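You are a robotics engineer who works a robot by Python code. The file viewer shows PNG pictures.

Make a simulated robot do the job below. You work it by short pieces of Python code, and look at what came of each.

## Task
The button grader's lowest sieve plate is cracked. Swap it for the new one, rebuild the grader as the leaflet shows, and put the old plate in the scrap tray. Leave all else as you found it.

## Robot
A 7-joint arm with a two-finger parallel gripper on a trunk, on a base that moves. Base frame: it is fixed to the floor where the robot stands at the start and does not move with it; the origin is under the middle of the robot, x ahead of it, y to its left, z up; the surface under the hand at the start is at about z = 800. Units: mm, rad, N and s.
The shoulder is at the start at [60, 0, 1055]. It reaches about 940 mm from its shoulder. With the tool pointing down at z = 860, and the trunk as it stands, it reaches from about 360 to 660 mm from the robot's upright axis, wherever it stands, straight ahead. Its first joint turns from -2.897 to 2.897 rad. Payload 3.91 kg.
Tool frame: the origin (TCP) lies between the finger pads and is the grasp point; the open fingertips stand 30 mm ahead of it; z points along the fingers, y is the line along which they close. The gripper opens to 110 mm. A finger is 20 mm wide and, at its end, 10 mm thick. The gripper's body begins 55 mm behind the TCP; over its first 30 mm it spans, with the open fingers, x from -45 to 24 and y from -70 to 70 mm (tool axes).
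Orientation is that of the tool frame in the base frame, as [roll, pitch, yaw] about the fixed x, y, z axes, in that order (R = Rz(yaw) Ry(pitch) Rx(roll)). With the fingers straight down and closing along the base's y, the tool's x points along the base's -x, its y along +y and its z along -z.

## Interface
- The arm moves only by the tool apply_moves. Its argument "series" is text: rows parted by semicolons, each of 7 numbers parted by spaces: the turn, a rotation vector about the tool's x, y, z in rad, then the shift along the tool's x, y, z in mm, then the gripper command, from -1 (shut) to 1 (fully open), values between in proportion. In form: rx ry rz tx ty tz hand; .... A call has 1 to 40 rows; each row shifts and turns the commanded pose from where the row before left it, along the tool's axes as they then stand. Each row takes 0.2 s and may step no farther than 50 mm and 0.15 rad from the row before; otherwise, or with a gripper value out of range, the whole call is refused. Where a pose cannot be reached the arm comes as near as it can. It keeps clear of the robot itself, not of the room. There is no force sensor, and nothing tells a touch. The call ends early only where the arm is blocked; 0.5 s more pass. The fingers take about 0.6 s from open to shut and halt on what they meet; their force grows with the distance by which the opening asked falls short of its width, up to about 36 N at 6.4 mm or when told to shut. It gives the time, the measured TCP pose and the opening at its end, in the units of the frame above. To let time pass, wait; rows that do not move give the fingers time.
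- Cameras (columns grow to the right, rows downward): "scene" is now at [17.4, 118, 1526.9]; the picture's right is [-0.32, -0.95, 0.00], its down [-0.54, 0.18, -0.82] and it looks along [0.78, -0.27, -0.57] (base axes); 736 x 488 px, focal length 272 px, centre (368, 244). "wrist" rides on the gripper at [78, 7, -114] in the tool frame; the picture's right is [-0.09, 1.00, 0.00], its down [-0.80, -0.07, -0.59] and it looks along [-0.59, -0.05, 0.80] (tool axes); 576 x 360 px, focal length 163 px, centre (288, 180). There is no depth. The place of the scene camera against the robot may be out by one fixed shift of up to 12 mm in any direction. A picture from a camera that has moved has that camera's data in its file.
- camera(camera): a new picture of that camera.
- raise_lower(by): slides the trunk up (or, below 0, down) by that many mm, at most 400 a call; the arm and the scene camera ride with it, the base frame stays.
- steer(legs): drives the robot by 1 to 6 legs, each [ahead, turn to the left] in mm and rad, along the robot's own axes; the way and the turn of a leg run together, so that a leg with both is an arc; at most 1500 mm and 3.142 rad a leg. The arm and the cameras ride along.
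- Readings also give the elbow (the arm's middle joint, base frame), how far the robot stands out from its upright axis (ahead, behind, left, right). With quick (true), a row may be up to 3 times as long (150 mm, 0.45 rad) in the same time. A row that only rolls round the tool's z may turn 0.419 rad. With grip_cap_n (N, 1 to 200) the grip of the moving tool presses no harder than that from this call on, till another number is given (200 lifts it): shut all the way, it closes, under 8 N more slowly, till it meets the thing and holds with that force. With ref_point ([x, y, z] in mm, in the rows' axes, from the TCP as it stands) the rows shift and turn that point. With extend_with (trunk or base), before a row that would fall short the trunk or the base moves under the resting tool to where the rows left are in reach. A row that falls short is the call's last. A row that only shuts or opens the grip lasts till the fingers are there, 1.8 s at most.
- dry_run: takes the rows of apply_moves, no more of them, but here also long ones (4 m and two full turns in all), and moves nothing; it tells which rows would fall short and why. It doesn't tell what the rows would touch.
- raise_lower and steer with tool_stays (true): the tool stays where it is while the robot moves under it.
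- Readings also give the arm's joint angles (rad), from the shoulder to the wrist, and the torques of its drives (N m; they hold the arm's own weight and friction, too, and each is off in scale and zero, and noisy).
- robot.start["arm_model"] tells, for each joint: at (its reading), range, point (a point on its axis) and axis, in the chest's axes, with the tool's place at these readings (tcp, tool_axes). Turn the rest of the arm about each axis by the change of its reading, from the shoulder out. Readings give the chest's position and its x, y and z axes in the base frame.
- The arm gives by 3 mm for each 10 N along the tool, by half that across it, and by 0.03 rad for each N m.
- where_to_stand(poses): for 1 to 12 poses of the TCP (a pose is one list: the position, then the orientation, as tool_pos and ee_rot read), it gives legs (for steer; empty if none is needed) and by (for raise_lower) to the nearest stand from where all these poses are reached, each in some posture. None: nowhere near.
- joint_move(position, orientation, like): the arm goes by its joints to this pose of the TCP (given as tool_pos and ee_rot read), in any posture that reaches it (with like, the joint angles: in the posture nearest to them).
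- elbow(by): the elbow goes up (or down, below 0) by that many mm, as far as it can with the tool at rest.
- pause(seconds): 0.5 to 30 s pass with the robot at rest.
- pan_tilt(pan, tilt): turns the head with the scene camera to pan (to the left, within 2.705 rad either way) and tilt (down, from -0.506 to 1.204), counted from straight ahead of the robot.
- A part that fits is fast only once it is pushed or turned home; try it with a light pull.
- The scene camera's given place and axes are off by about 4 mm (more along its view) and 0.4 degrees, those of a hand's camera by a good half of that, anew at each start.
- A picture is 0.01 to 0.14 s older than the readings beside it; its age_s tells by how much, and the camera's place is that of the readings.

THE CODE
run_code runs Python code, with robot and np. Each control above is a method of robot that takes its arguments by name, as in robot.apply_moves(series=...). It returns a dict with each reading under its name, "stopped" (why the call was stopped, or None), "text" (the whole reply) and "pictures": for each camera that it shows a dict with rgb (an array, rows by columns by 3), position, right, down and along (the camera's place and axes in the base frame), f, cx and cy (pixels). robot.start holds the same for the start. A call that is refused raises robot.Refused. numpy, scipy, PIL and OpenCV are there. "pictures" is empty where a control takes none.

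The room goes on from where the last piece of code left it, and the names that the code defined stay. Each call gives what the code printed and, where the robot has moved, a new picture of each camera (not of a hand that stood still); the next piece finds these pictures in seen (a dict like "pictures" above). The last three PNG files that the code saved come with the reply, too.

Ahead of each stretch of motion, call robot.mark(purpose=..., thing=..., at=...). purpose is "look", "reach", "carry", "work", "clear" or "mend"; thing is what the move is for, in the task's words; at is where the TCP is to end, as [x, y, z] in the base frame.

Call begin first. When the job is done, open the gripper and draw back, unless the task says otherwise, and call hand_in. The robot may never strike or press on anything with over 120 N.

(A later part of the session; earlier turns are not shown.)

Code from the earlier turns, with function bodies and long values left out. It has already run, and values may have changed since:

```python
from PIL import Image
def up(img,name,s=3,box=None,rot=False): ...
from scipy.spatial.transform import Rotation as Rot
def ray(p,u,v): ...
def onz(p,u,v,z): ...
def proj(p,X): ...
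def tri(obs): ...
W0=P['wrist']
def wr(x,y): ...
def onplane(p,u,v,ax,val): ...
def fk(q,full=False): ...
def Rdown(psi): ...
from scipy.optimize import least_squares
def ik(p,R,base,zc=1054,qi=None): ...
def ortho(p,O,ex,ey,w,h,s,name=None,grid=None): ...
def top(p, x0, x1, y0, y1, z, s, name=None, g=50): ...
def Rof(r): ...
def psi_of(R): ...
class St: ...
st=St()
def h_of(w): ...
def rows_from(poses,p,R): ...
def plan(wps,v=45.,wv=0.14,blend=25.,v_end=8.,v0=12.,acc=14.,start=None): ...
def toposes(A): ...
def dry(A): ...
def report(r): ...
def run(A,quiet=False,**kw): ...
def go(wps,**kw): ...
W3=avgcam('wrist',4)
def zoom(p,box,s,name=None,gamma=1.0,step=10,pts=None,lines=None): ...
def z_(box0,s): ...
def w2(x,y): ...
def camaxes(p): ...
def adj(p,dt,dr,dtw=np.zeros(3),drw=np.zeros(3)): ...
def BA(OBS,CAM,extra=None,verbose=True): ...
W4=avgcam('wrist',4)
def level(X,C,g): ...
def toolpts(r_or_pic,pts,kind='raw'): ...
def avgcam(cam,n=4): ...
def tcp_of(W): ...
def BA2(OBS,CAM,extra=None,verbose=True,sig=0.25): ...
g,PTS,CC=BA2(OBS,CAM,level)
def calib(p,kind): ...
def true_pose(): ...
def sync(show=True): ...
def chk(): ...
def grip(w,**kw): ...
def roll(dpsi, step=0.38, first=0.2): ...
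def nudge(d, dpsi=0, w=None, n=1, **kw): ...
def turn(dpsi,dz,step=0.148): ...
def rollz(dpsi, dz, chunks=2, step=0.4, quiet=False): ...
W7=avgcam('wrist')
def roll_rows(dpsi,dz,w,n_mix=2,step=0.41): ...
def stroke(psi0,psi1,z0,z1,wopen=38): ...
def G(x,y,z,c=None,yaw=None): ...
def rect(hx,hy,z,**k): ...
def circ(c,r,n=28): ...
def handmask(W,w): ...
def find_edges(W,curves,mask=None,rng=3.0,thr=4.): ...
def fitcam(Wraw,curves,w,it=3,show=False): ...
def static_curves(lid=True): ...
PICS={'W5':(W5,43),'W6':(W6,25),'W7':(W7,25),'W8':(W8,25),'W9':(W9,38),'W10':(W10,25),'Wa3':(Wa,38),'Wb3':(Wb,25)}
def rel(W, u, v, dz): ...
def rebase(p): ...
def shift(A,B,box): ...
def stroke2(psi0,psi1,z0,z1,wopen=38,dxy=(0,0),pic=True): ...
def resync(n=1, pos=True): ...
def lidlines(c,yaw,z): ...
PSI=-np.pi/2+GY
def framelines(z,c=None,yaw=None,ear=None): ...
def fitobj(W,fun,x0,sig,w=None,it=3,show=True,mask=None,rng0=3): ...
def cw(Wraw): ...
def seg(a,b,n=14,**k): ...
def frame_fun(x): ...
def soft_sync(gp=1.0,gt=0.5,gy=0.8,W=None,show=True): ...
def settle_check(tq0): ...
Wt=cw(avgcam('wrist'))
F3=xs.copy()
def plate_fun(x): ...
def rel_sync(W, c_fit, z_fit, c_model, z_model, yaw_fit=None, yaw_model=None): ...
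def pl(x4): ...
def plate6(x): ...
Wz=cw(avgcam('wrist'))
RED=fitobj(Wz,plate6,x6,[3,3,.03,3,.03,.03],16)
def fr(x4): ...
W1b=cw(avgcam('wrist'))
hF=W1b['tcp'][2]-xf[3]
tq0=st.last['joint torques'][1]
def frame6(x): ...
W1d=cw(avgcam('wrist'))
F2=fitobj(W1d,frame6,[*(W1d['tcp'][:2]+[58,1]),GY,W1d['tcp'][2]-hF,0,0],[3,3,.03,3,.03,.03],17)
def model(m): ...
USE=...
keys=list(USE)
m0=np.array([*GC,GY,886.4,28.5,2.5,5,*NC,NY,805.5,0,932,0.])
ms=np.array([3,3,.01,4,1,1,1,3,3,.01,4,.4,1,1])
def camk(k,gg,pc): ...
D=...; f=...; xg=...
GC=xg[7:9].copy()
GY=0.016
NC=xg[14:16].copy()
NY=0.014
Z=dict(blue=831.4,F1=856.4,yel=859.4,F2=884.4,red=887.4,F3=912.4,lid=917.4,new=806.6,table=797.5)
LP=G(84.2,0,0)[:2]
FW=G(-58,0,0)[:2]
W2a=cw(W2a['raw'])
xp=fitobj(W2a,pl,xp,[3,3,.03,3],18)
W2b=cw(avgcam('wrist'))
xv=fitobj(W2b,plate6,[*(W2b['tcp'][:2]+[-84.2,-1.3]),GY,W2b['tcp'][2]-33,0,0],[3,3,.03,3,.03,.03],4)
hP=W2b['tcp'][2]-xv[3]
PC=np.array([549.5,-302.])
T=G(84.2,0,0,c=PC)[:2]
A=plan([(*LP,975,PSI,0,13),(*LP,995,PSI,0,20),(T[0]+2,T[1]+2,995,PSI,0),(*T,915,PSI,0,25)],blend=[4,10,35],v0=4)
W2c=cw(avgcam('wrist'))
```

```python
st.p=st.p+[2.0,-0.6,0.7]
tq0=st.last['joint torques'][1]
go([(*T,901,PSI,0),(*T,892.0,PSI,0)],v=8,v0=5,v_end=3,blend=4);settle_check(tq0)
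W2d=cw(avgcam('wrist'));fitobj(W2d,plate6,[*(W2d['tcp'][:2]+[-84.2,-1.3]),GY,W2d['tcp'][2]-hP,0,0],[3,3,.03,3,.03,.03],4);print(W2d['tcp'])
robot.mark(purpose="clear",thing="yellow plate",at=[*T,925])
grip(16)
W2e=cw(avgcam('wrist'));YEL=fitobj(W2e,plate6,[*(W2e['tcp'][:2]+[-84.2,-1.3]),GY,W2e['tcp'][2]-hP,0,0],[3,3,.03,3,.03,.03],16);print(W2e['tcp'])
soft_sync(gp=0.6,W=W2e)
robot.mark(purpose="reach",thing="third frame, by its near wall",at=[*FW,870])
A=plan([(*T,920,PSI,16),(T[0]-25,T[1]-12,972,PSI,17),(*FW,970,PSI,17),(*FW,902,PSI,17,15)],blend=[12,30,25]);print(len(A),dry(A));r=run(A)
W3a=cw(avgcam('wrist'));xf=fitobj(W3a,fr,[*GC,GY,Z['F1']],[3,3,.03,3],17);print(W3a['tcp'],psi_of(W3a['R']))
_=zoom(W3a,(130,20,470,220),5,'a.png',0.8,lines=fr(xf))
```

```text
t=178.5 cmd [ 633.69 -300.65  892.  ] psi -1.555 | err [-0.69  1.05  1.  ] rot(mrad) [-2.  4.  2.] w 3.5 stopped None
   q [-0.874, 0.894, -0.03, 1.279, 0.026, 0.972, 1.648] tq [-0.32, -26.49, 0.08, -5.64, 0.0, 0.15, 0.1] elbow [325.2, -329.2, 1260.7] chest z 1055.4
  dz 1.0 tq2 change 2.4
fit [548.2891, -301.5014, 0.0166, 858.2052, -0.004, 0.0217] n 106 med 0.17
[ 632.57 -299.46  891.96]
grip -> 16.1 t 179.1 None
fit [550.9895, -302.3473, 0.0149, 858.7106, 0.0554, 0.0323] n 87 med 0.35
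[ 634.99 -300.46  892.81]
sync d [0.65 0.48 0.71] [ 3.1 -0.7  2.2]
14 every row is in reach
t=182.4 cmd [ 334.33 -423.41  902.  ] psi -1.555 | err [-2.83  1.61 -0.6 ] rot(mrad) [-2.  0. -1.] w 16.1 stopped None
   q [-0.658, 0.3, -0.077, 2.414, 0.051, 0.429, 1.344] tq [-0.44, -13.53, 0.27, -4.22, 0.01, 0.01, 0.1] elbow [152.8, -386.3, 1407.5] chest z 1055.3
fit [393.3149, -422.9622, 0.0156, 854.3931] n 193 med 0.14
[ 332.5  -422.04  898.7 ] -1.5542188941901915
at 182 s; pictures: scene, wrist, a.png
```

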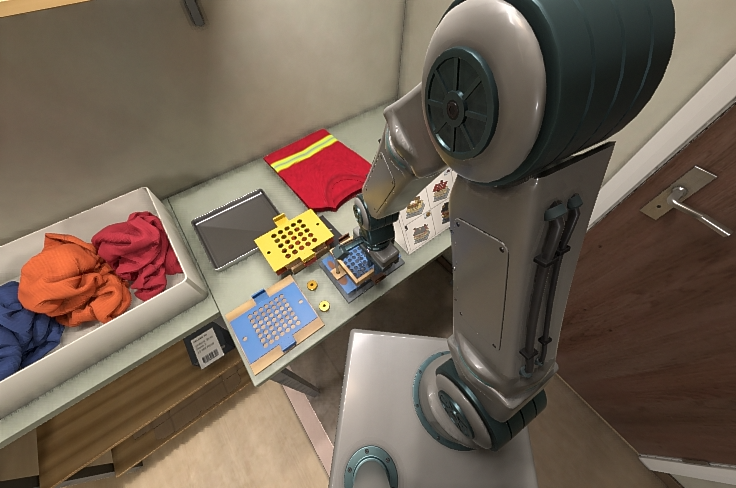

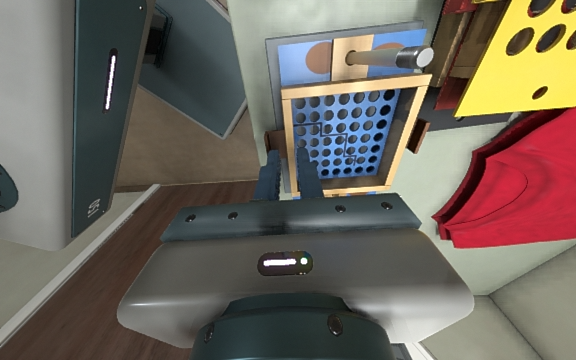

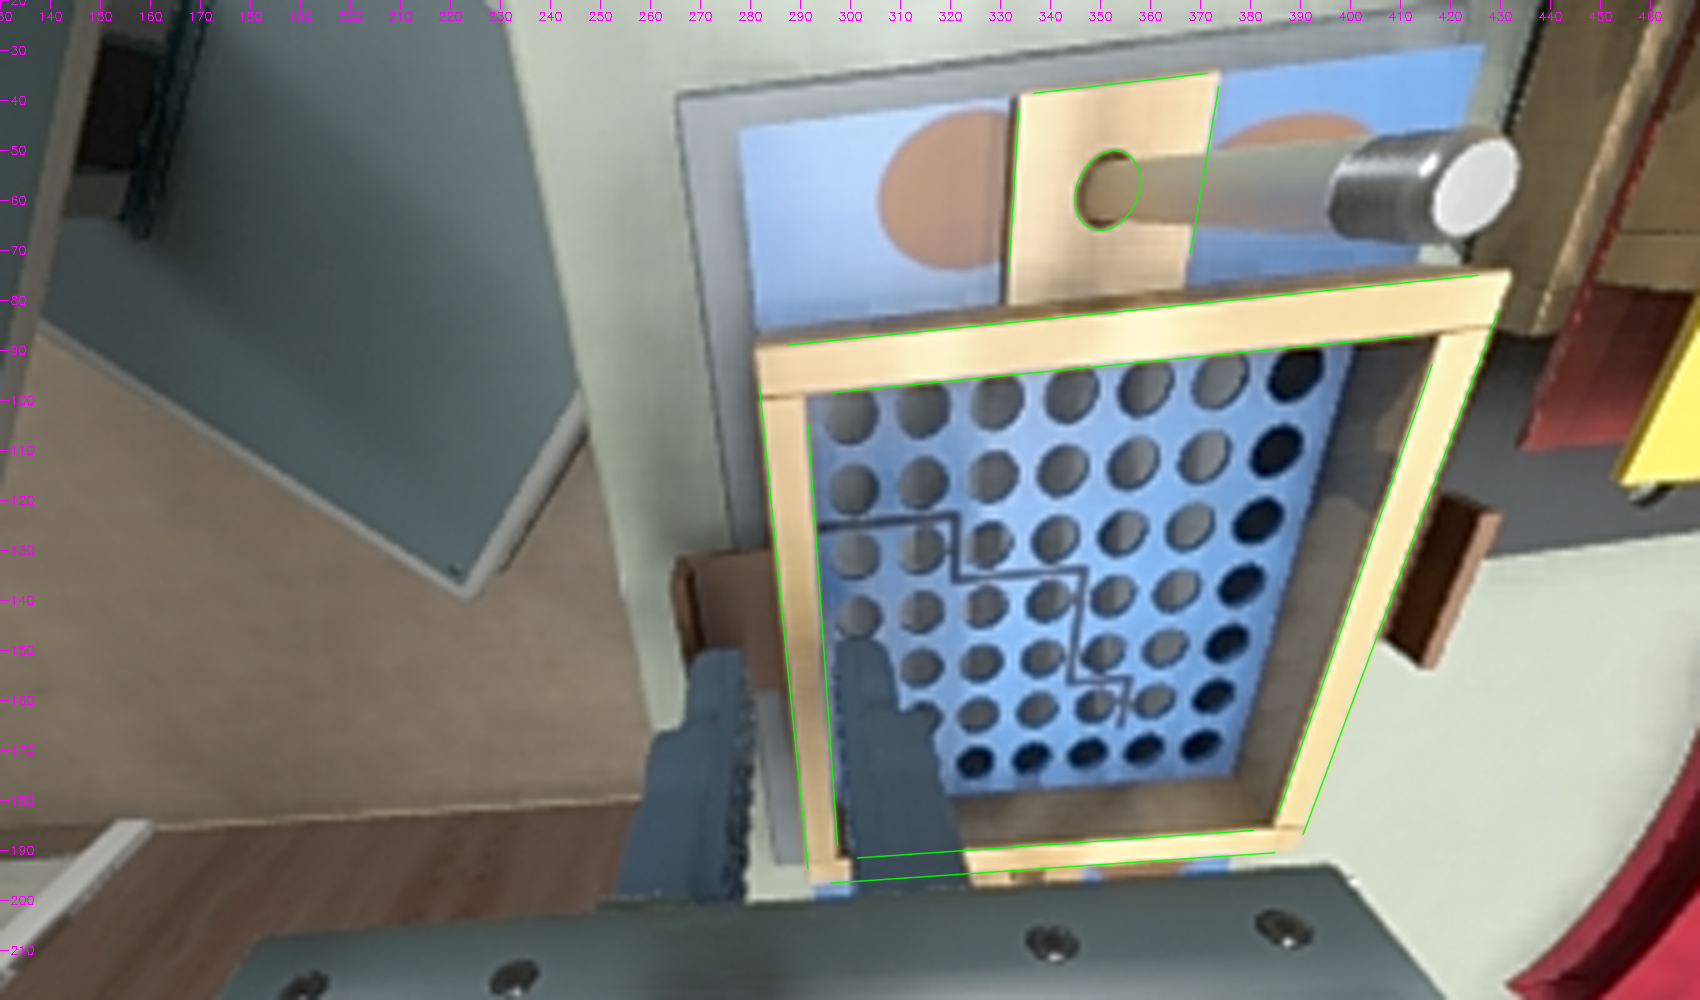

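```python
Image.fromarray(np.vstack([zoom(W2d,(60,20,330,215),5,None,0.8),zoom(W2e,(60,20,330,215),5,None,0.8,lines=plate6(YEL))])).save('a.png')
S=calib(avgcam('scene'),'scene');_=zoom(S,(230,180,400,320),8,'b.png')
for z0 in(856,858,860):
  for tx in (-0.02,0):
    fitobj(W2e,plate6,[550.5,-302,GY,z0,tx,0],[3,3,.03,3,.03,.03],16,it=4)
```

```text
fit [550.8173, -302.091, 0.0125, 857.1305, 0.0127, 0.0021] n 62 med 0.17
fit [550.8164, -302.0925, 0.0125, 857.1184, 0.0131, 0.0022] n 62 med 0.17
fit [551.0054, -302.1015, 0.0152, 859.4733, -0.0134, 0.0218] n 71 med 0.23
fit [550.9199, -302.249, 0.0149, 858.9949, 0.0183, 0.0268] n 70 med 0.23
fit [550.9524, -302.2411, 0.0152, 859.1173, 0.0112, 0.0253] n 70 med 0.21
fit [551.0365, -302.3517, 0.0143, 858.6228, 0.0673, 0.0357] n 94 med 0.40
at 182 s; pictures: a.png, b.png
```

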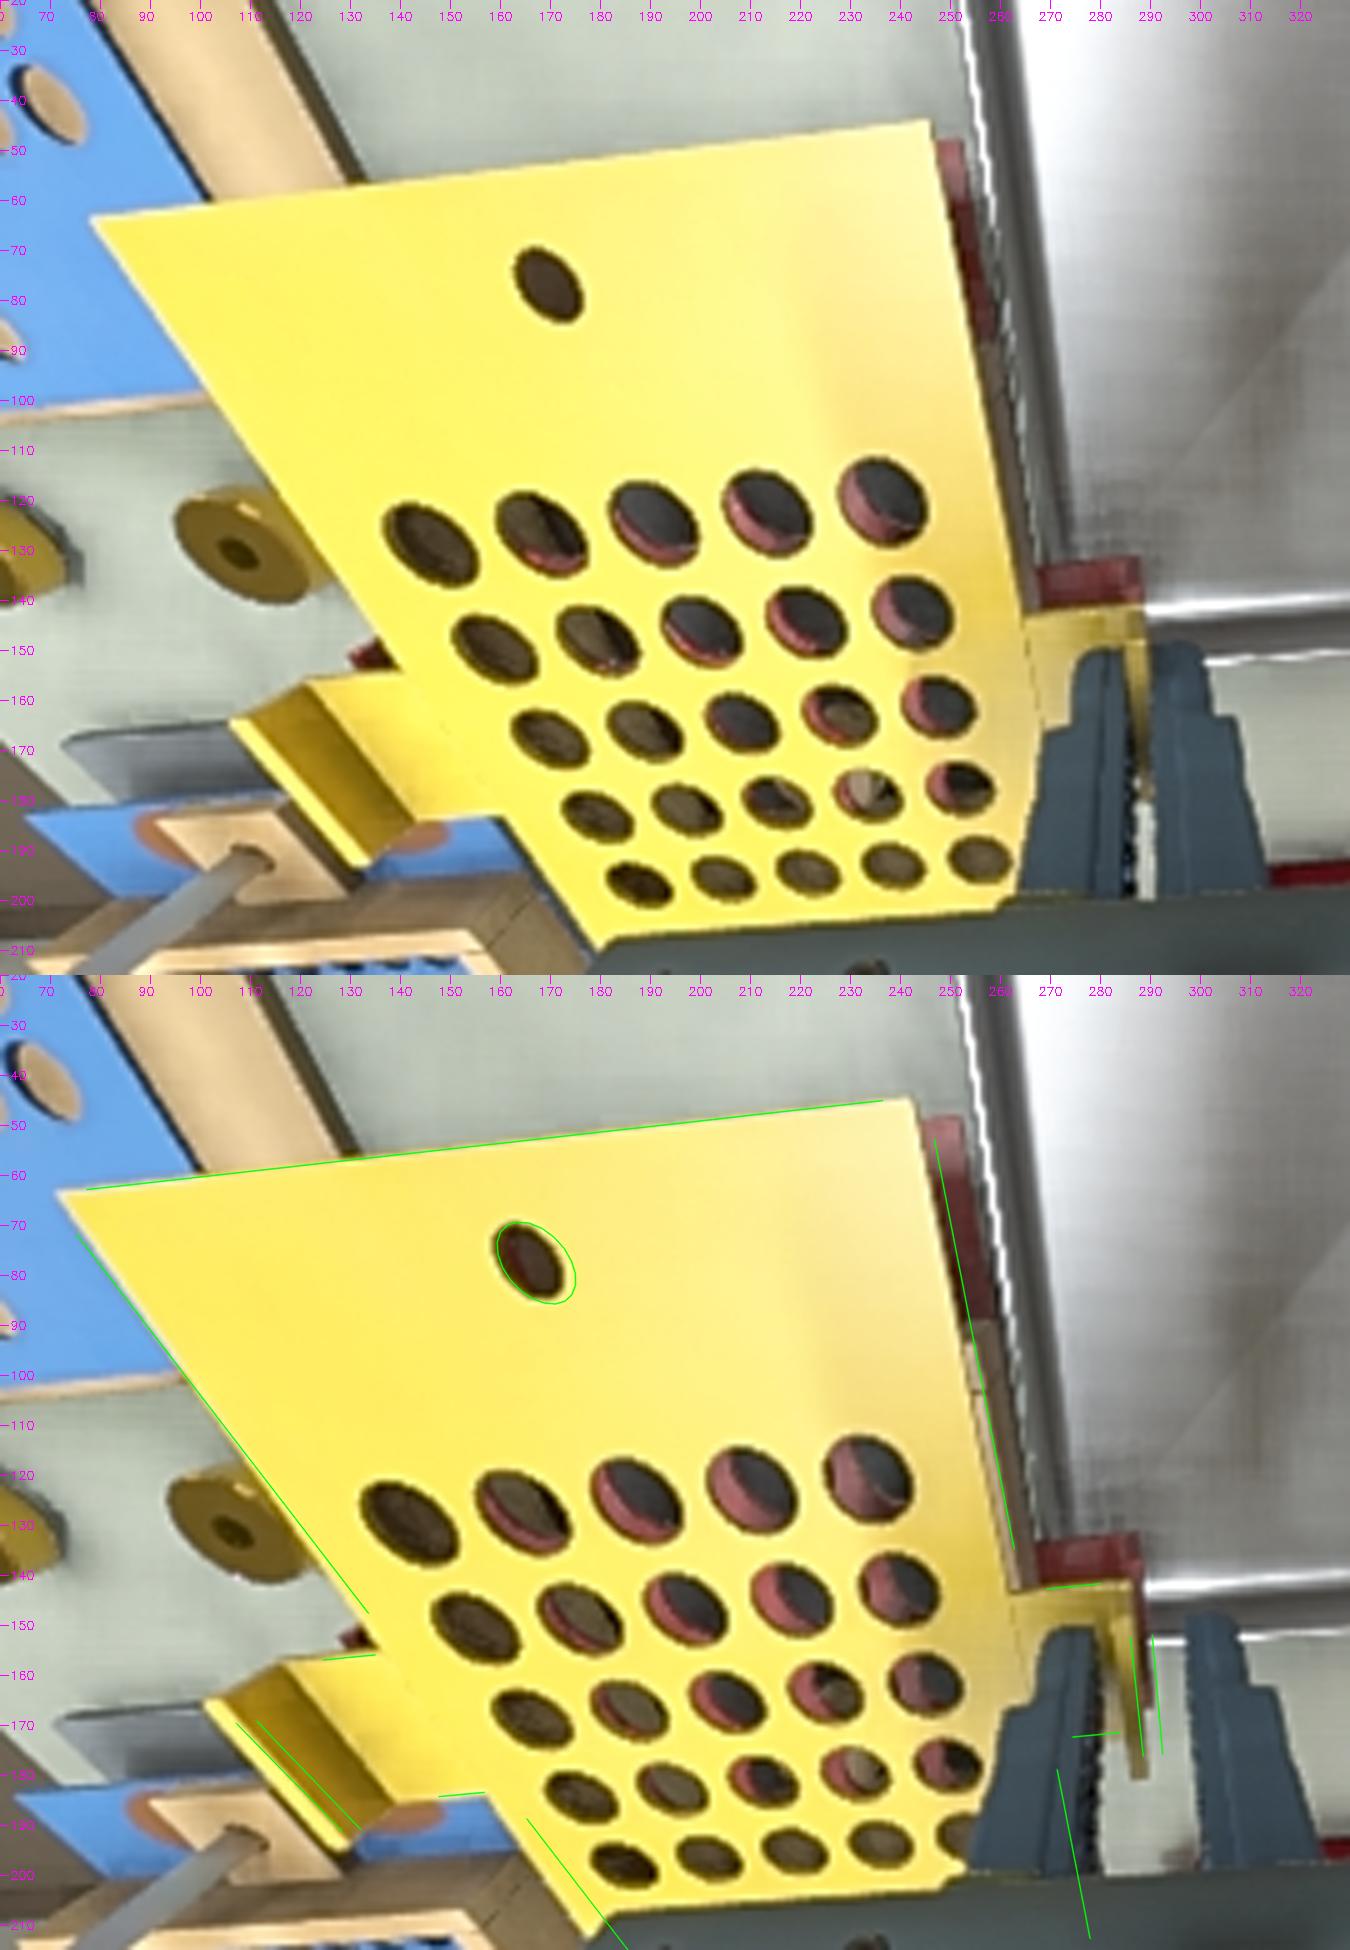

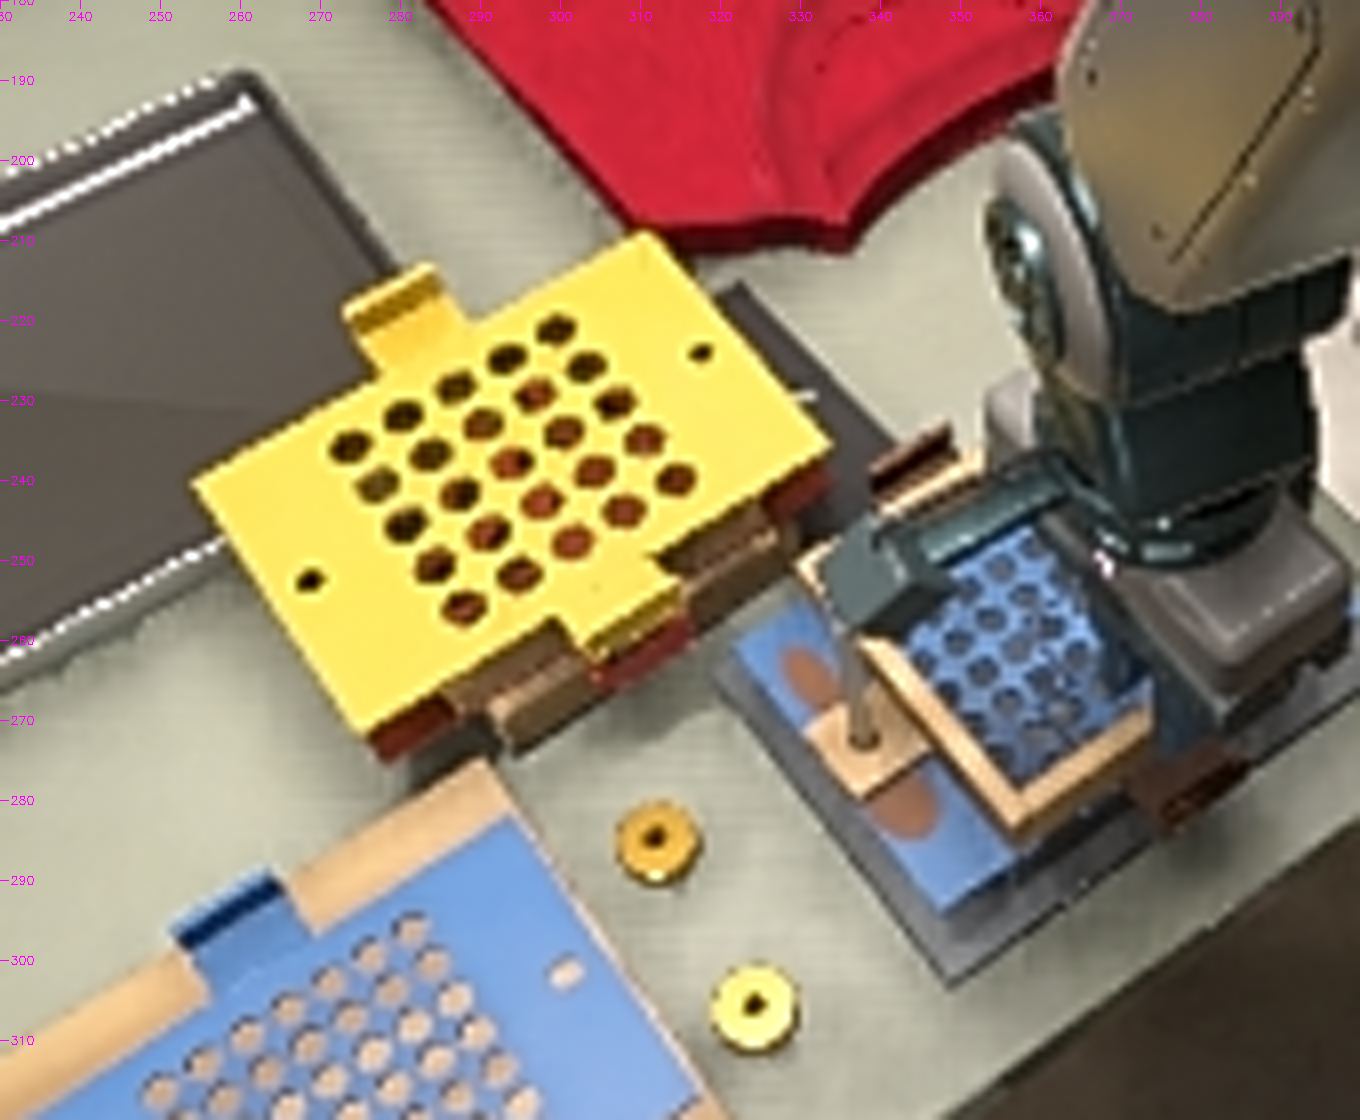

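```python
def fitms(W,fun,x0,sig,w,spread=(2.5,2.5,2.5),show=True):
    best=None;mask=handmask(W,w)
    for d in [(0,0,0)]+[tuple(s*spread[i]*(j==i) for j in range(3)) for i in range(3) for s in(-1,1)]:
        x=np.array(x0,float);x[0]+=d[0];x[1]+=d[1];x[3]+=d[2]
        try: x=fitobj(W,fun,x,sig,mask=mask,show=False,it=3)
        except Exception as e: continue
        cv=fun(x);E=find_edges(W,cv,mask,rng=1.0)
        sc=sum(np.exp(-(((proj(W,cv[c][i])-u)@n)/0.4)**2) for c,i,u,n in E)
        if best is None or sc>best[0]: best=(sc,x,len(E))
    x=fitobj(W,fun,best[1],sig,mask=mask,show=False,it=1,rng0=1.2)
    if show: print('fit',np.round(x,4).tolist(),'score %.0f/%d'%(best[0],best[2]))
    return x
S6=[3,3,.03,3,.03,.03];S4=[3,3,.03,3]
YEL=fitms(W2e,plate6,[549,-301.5,GY,859,0,0],S6,16)
rel_sync(W3a,xf[:2],xf[3],GC,Z['F1'])
go([(*FW,885,PSI,17),(*FW,869.5,PSI,17)],v=12,v_end=4,blend=5)
grip(0)
W3b=cw(avgcam('wrist'));xf=fitms(W3b,fr,[*(W3b['tcp'][:2]+[58,1]),GY,W3b['tcp'][2]-13],S4,8);print(W3b['tcp'],psi_of(W3b['R']));hF=W3b['tcp'][2]-xf[3]
PC=np.array([548.5,-301.5]);T=G(-58,0,0,c=PC)[:2]
robot.mark(purpose="carry",thing="third frame, onto the pile",at=[*T,897])
A=plan([(*FW,978,PSI,0,14),(*FW,998,PSI,0,20),(T[0],T[1]+1,998,PSI,0),(*T,920,PSI,0,25)],blend=[4,10,35],v0=4);print(len(A),dry(A));r=run(A)
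W3c=cw(avgcam('wrist'));xf=fitms(W3c,fr,[*(W3c['tcp'][:2]+[58,1]),GY,W3c['tcp'][2]-hF],S4,8);print(W3c['tcp'],hF)
_=zoom(W3c,(120,0,520,220),4,'a.png',0.8)
```

```text
fit [548.0977, -302.2223, 0.0144, 859.8457, -0.0004, 0.0307] score 89/123
rel_sync d [-2.82  1.85 -1.3 ]
t=183.5 cmd [ 334.33 -423.41  869.5 ] psi -1.555 | err [ 1.57 -0.79  1.8 ] rot(mrad) [-2. -2. -1.] w 16.1 stopped None
   q [-0.639, 0.389, -0.065, 2.412, 0.068, 0.34, 1.323] tq [0.08, -14.8, 0.23, -3.3, 0.0, 0.05, 0.07] elbow [186.8, -392.2, 1391.4] chest z 1055.3
grip -> 7.0 t 184.0 None
fit [393.4919, -421.4525, 0.0155, 855.3131] score 115/150
[ 335.48 -422.85  869.73] -1.5541180258922398
17 every row is in reach
t=187.9 cmd [ 490.51 -302.43  920.  ] psi -1.555 | err [ 0.69 -0.57 -1.7 ] rot(mrad) [-2.  0. -1.] w 7.0 stopped None
   q [-0.876, 0.541, 0.007, 1.876, -0.009, 0.724, 1.696] tq [-0.24, -22.09, 0.26, -5.5, -0.09, -0.02, 0.07] elbow [235.7, -338.3, 1361.3] chest z 1055.3
fit [549.4851, -302.9321, 0.0165, 905.0662] score 105/159
[ 491.48 -304.28  919.8 ] 14.418915933012158
at 188 s; pictures: scene, wrist, a.png
```

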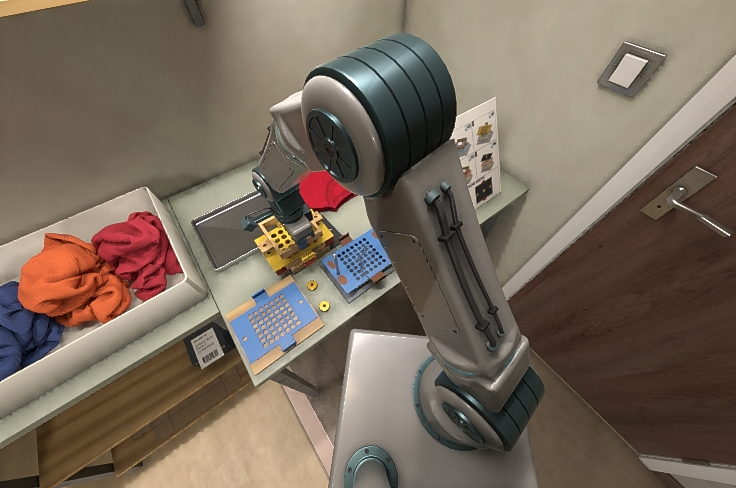

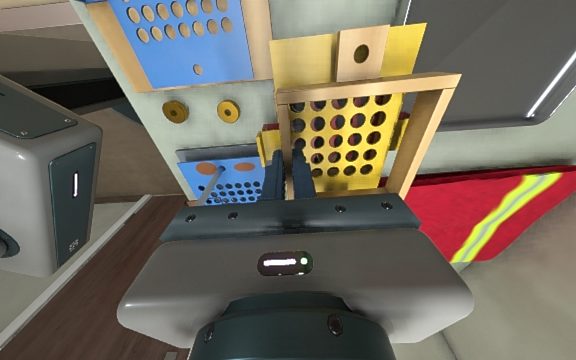

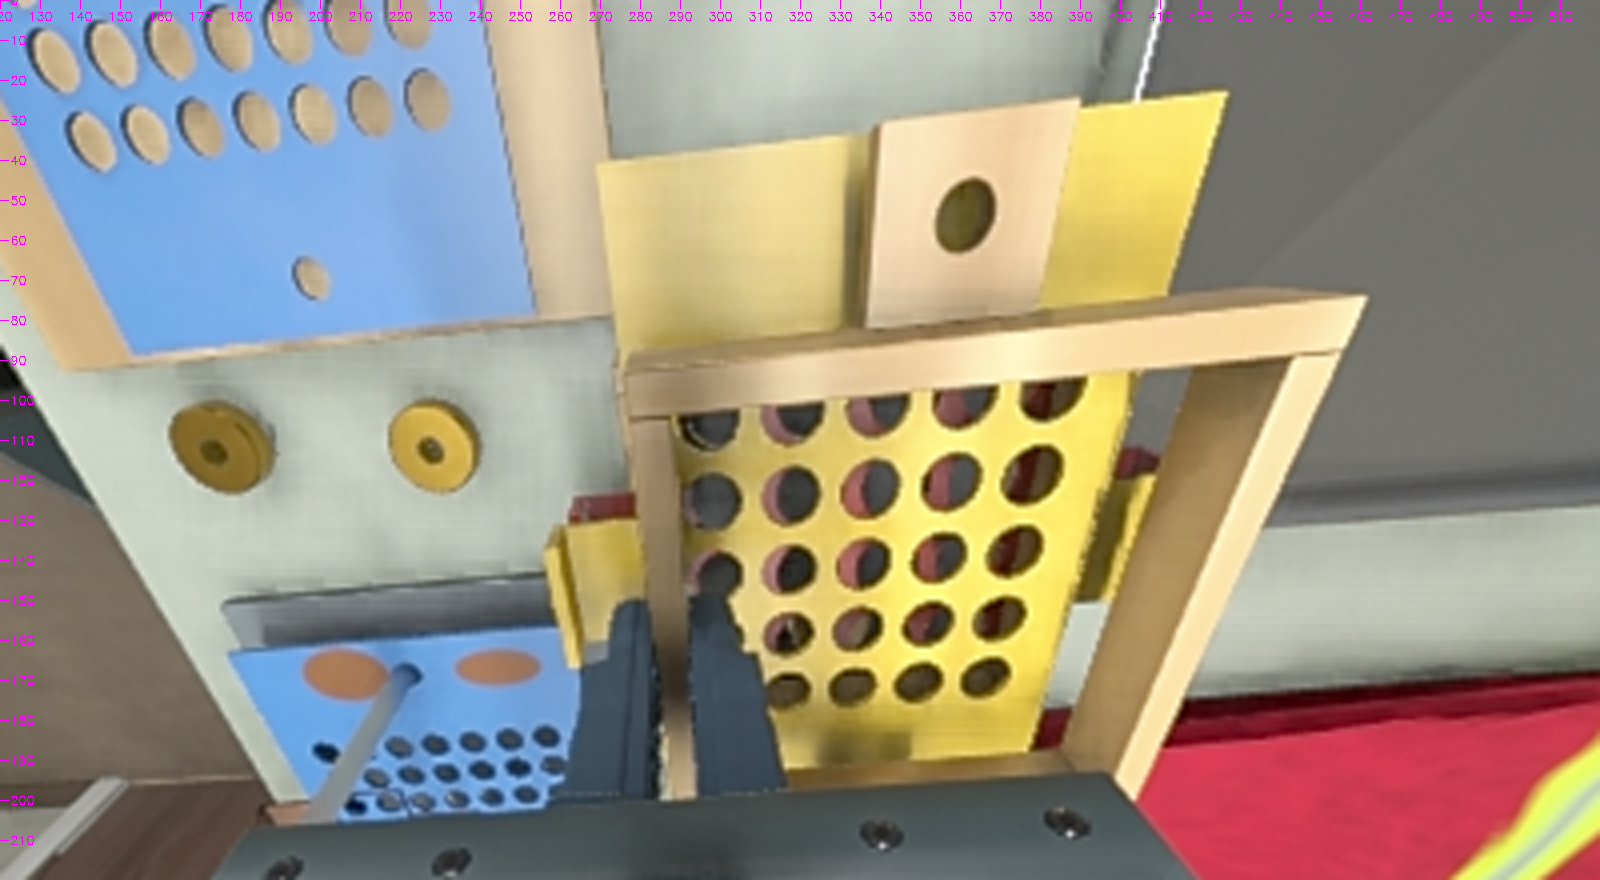

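```python
def pl_left(x4):
    cx,cy,yaw,z=x4;k=dict(c=(cx,cy),yaw=yaw)
    return [seg((-62,92,z),(-20,92,z),12,**k),seg((38,92,z),(62,92,z),8,**k),seg((-62,92,z),(-62,64,z),10,**k),seg((62,92,z),(62,70,z),8,**k),seg((62,40,z),(62,22,z),6,**k)]
xy=fitms(W3c,pl_left,[548,-302,GY,859],S4,8);gap=xf[3]-25-xy[3];print('gap',gap)
gap=float(np.clip(gap,19.5,23))
tq0=st.last['joint torques'][1];zt=st.p[2]-gap-0.5;T=T+[-0.7,0.8]
go([(*T,zt+9,PSI,0),(*T,zt,PSI,0)],v=8,v0=5,v_end=3,blend=4);settle_check(tq0)
robot.mark(purpose="clear",thing="third frame",at=[*T,930])
grip(17)
W3d=cw(avgcam('wrist'));F1=fitms(W3d,frame6,[*(W3d['tcp'][:2]+[58,1.3]),GY,W3d['tcp'][2]-hF,0,0],S6,17);print(W3d['tcp'])
soft_sync(gp=0.7,W=W3d)
LN=G(-84.2,0,0)[:2]
A=plan([(*T,925,PSI,17),(T[0]-15,T[1]-14,975,PSI,17),(*LN,972,PSI,17),(*LN,890,PSI,17,15)],blend=[10,28,28]);print(len(A),dry(A))
print(dry(plan([(*T,925,PSI,17),(T[0]-15,T[1]-14,975,PSI,17),(*LN,972,PSI,17),(*LN,864,PSI,17,25)],blend=[10,28,28])))
```

```text
fit [545.5406, -301.8972, 0.0144, 858.748] score 38/43
gap 21.318257200557014
t=188.9 cmd [ 489.81 -301.63  898.18] psi -1.555 | err [ 3.39 -1.87 -0.28] rot(mrad) [-3. -2. -1.] w 7.0 stopped None
   q [-0.881, 0.579, 0.005, 1.885, -0.01, 0.675, 1.7] tq [0.51, -21.48, 0.39, -4.98, 0.04, 0.22, 0.08] elbow [246.8, -335.8, 1349.7] chest z 1055.4
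  dz -0.3 tq2 change 0.6
grip -> 17.0 t 189.4 None
fit [550.4732, -302.5904, 0.0104, 882.4453, -0.0149, -0.0113] score 122/176
[ 492.83 -303.65  897.21]
sync d [ 3.31 -2.2  -0.63] [-5.8 -0.6  0.2]
12 every row is in reach
every row is in reach
at 189 s; pictures: scene, wrist
```

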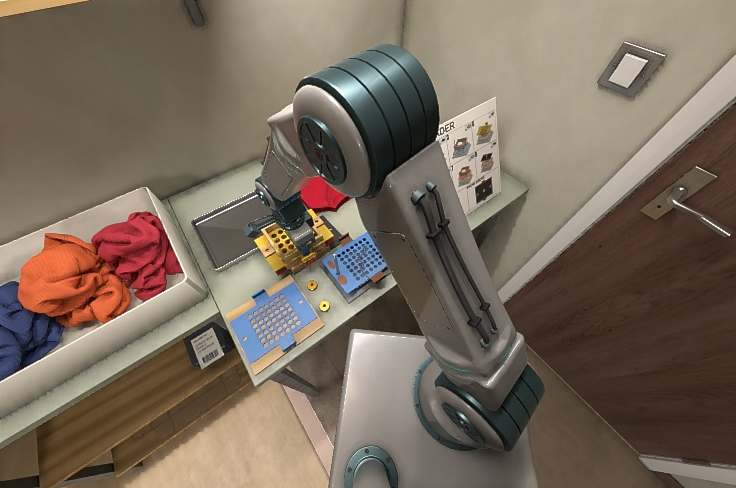

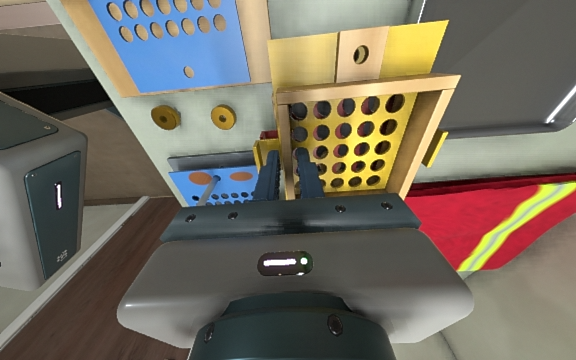

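```python
robot.mark(purpose="reach",thing="cracked blue plate, by its near lip",at=[*LN,864])
r=run(A)
W4a=cw(avgcam('wrist'));xp=fitms(W4a,pl,[*GC,GY,Z['blue']],S4,17);print(W4a['tcp'],psi_of(W4a['R']))
_=zoom(W4a,(230,0,520,220),5,'a.png',0.8,lines=pl(xp))
```

```text
t=192.2 cmd [ 308.14 -423.83  890.  ] psi -1.555 | err [0.16 0.23 0.  ] rot(mrad) [ 2.  1. -1.] w 17.0 stopped None
   q [-0.62, 0.291, -0.056, 2.485, 0.052, 0.367, 1.325] tq [0.48, -14.15, 0.25, -3.53, -0.03, 0.21, 0.02] elbow [148.8, -391.0, 1408.9] chest z 1055.3
fit [393.4205, -421.7126, 0.0147, 831.4894] score 92/119
[ 308.41 -422.6   889.89] -1.5547034375716542
at 192 s; pictures: scene, wrist, a.png
```

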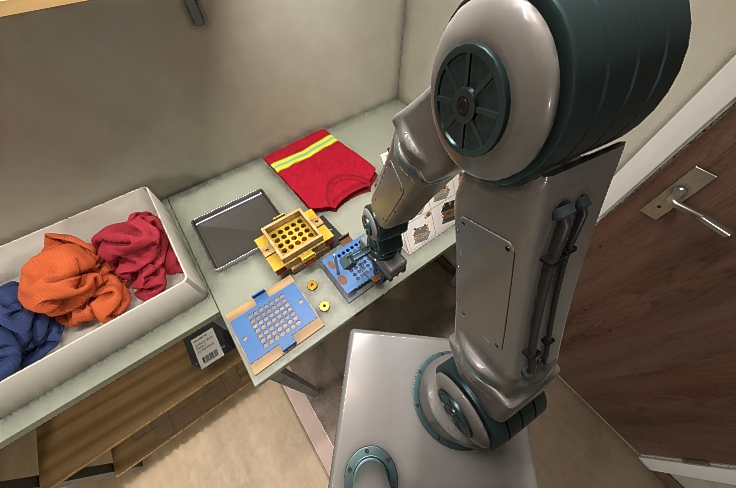

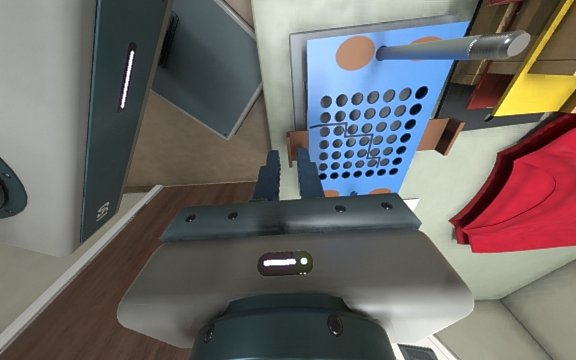

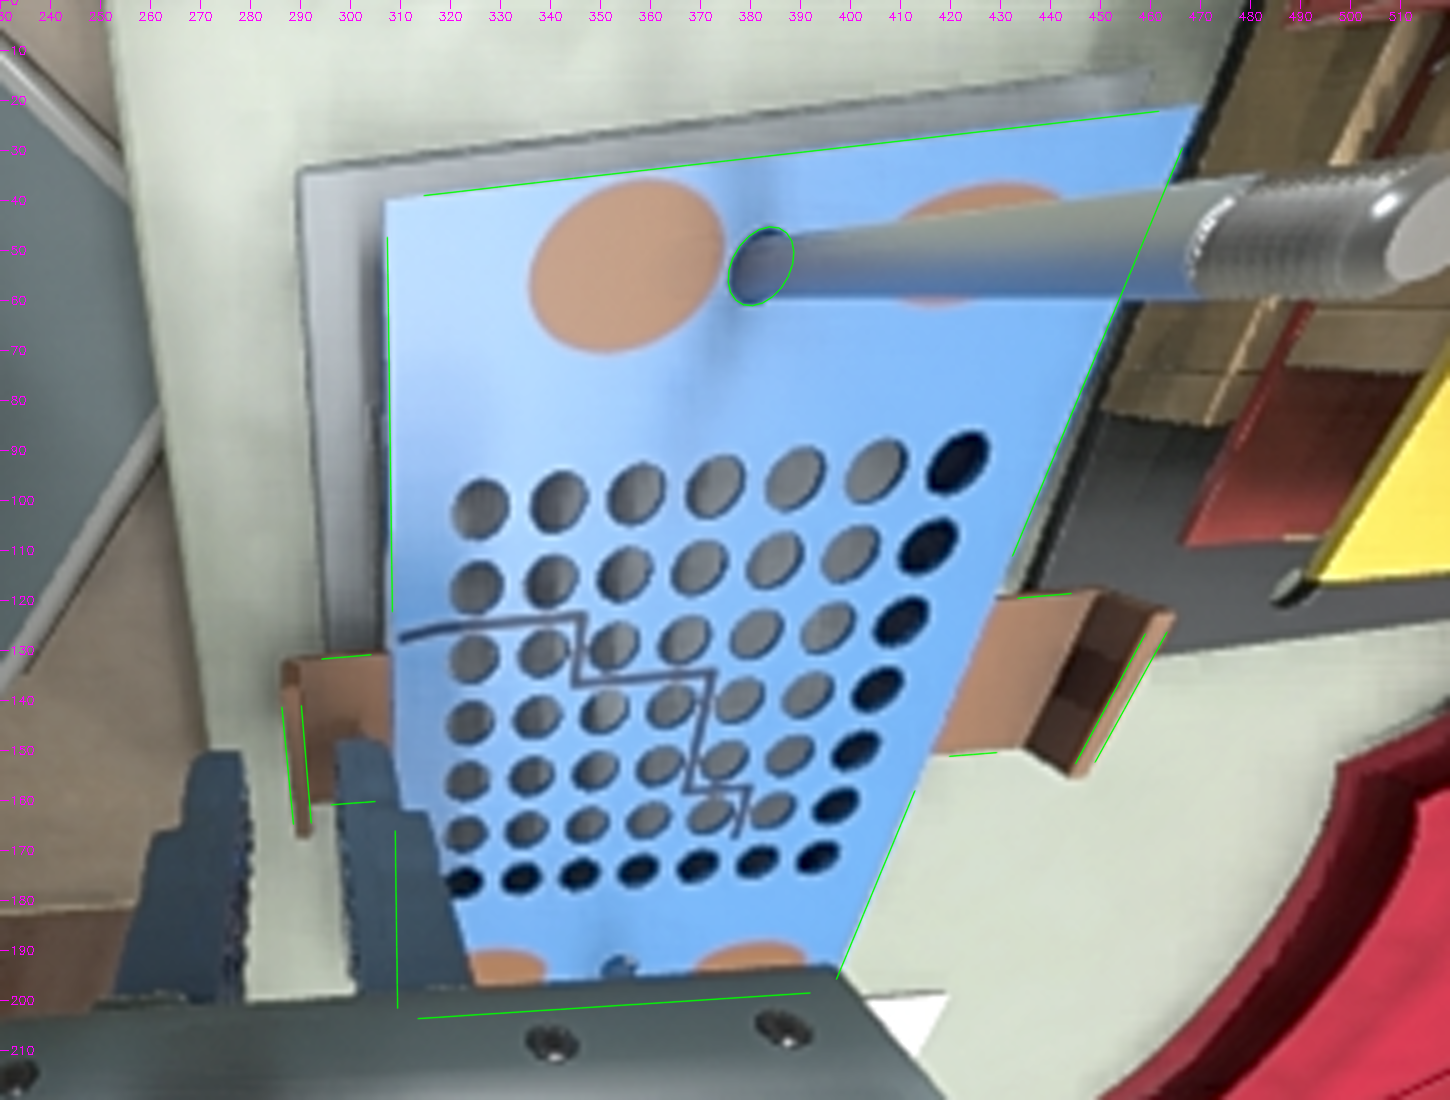

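```python
PICS['W4a']=(W4a['raw'],17)
rel_sync(W4a,xp[:2],xp[3],GC,Z['blue'])
go([(*LN,877,PSI,16),(*LN,864.2,PSI,16)],v=12,v_end=4,blend=5)
grip(0)
W4b=cw(avgcam('wrist'));xv=fitms(W4b,plate6,[*(W4b['tcp'][:2]+[84.2,1.3]),GY,W4b['tcp'][2]-33,0,0],S6,4);print(W4b['tcp'],psi_of(W4b['R']));hP=W4b['tcp'][2]-xv[3]
robot.mark(purpose="carry",thing="cracked plate, off the rods",at=[*LN,995])
go([(*LN,915,PSI,0)],v=13,v0=4,v_end=10)
W4c=cw(avgcam('wrist'));xw=fitms(W4c,plate6,[*(W4c['tcp'][:2]+[84.2,1.3]),GY,W4c['tcp'][2]-hP-1,0,0],S6,4);print(W4c['tcp'],hP)
Image.fromarray(np.vstack([zoom(W,(260,0,560,200),4,None,0.8) for W in (W4b,W4c)])).save('a.png')
```

```text
rel_sync d [-0.83  0.46 -0.2 ]
t=193.3 cmd [ 308.14 -423.83  864.2 ] psi -1.555 | err [1.06 0.13 0.9 ] rot(mrad) [ 4. -1.  0.] w 17.2 stopped None
   q [-0.604, 0.37, -0.044, 2.492, 0.066, 0.279, 1.307] tq [0.55, -13.85, 0.14, -2.34, -0.1, 0.24, 0.07] elbow [179.2, -397.2, 1397.6] chest z 1055.4
grip -> 3.4 t 193.8 None
fit [393.0748, -423.2805, 0.0131, 831.4084, 0.0052, -0.0068] score 87/107
[ 309.09 -424.17  865.21] -1.554783816764469
t=195.2 cmd [ 308.14 -423.83  915.  ] psi -1.555 | err [-1.14 -0.57 -0.8 ] rot(mrad) [1. 5. 3.] w 3.4 stopped None
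   q [-0.63, 0.22, -0.07, 2.475, 0.04, 0.452, 1.333] tq [0.37, -12.3, 0.18, -4.31, -0.04, 0.07, 0.03] elbow [128.6, -386.7, 1415.9] chest z 1055.3
fit [390.6931, -421.9075, 0.0159, 878.2281, 0.0075, -0.0004] score 76/107
[ 306.93 -423.25  913.38] 33.796722237481276
at 195 s; pictures: scene, wrist, a.png
```

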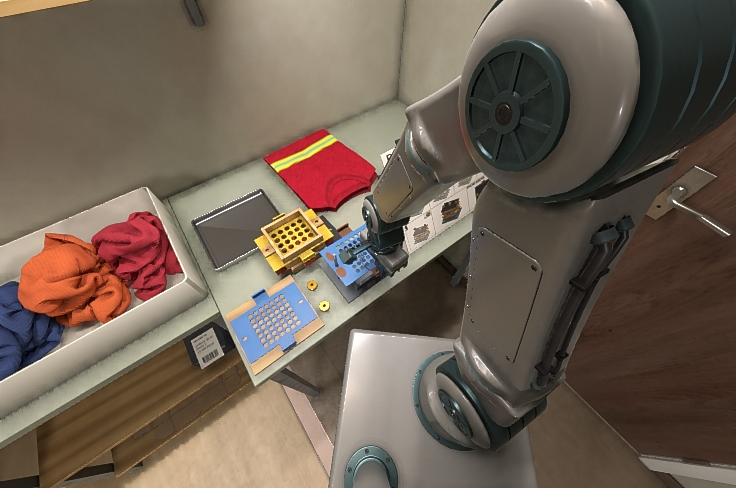

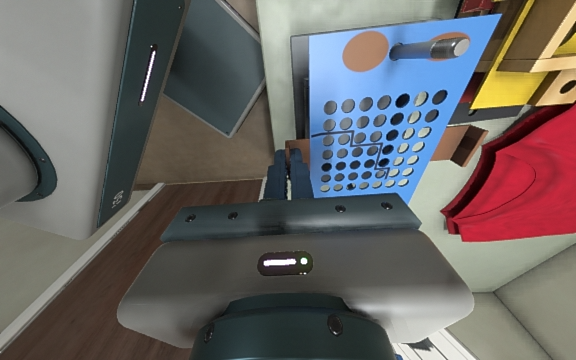

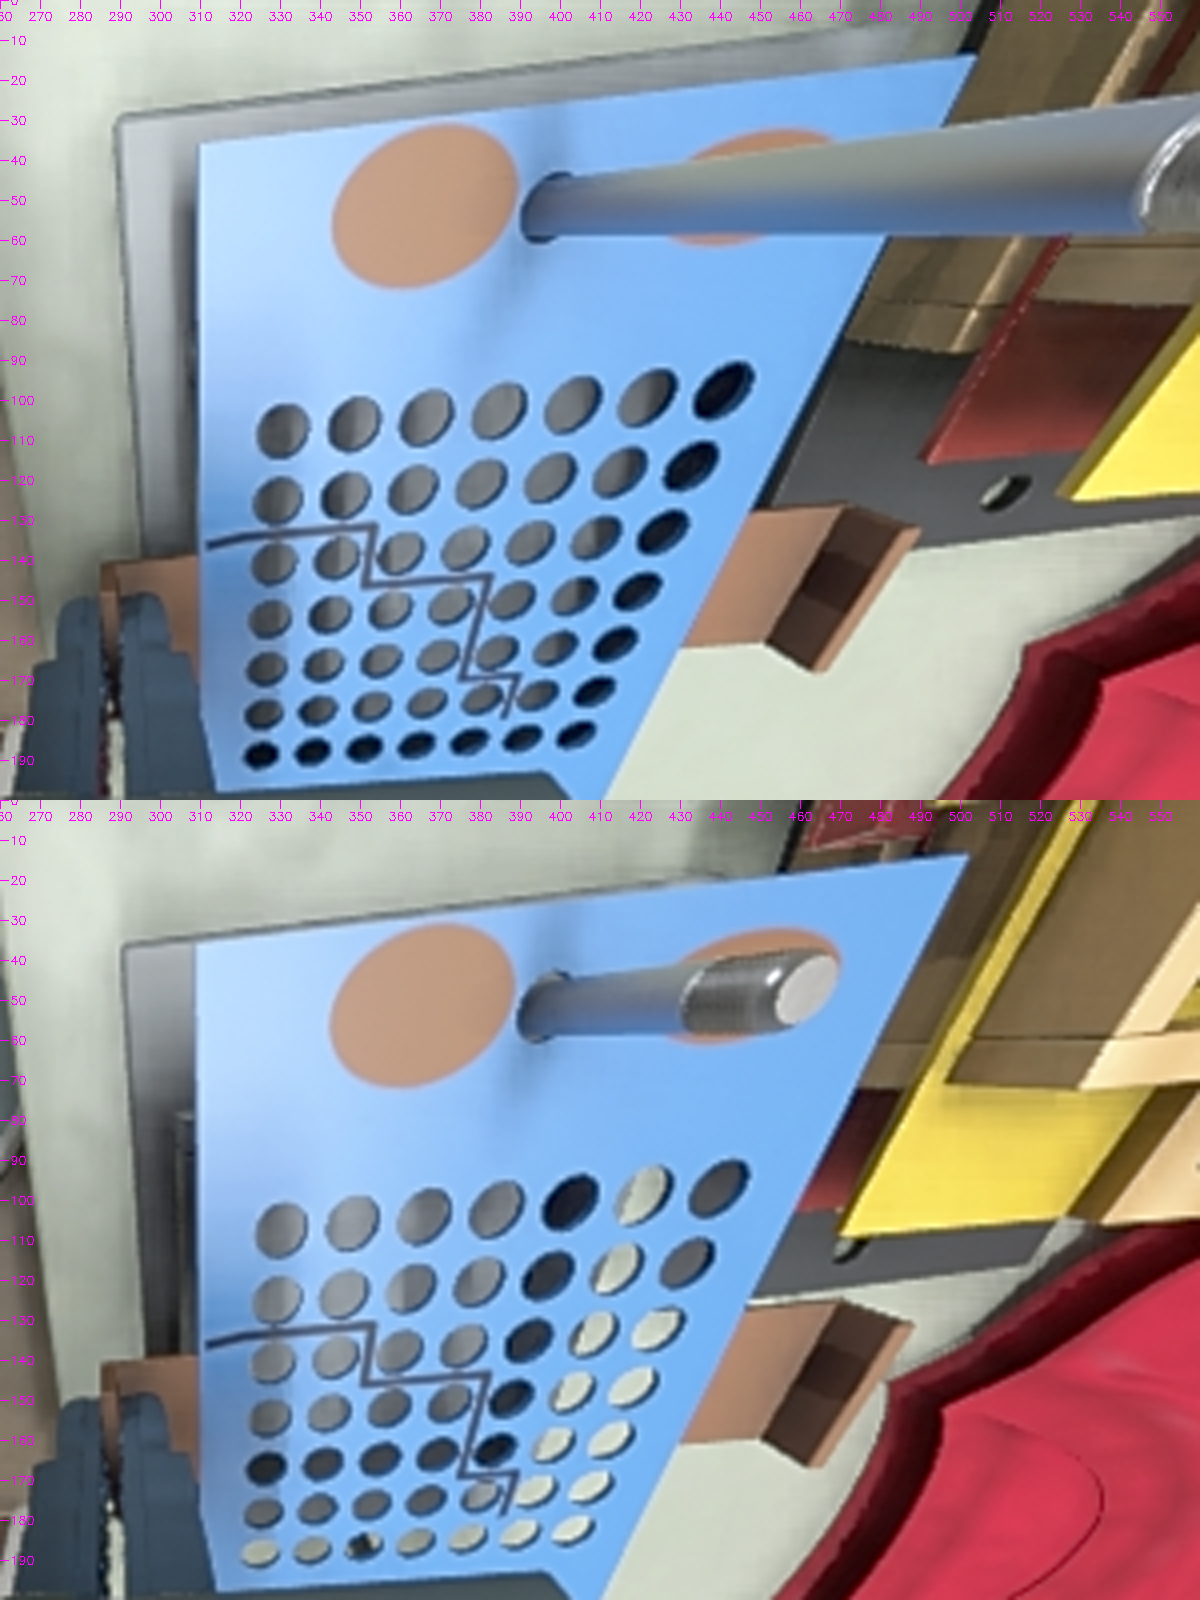

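```python
st.p=st.p+[-0.8,0,-1.0]
T=np.array([648.,-188.])
robot.mark(purpose="carry",thing="cracked plate, into the scrap tray",at=[*T,836])
A=plan([(*LN,975,PSI,0,14),(*LN,998,PSI,0,20),(T[0]-6,T[1]-4,990,PSI,0),(*T,868,PSI,0,28)],blend=[4,10,55],v0=8);print(len(A),dry(A));r=run(A)
W4d=cw(avgcam('wrist'));xw=fitms(W4d,plate6,[*(W4d['tcp'][:2]+[84.2,1.3]),GY,W4d['tcp'][2]-hP-1,0,0],S6,4);print(W4d['tcp'],hP)
S=calib(avgcam('scene'),'scene');_=zoom(S,(170,150,400,320),6,'b.png',lines=pl([xw[0],xw[1],xw[2],802]))
_=zoom(W4d,(200,0,576,220),4,'a.png',0.8,lines=pl([xw[0],xw[1],xw[2],802]))
```

```text
19 every row is in reach
t=199.4 cmd [ 648. -188.  868.] psi -1.555 | err [-0.5 -2.4  0.8] rot(mrad) [1. 3. 3.] w 3.4 stopped None
   q [-1.0, 1.026, 0.04, 1.079, -0.037, 1.038, 1.847] tq [-0.3, -31.25, 0.56, -7.01, -0.08, 0.11, 0.09] elbow [340.6, -283.2, 1219.9] chest z 1055.3
fit [731.7066, -189.1531, 0.0171, 833.5942, 0.0124, -0.0068] score 72/110
[ 647.77 -190.39  869.27] 33.796722237481276
at 199 s; pictures: scene, wrist, b.png, a.png
```

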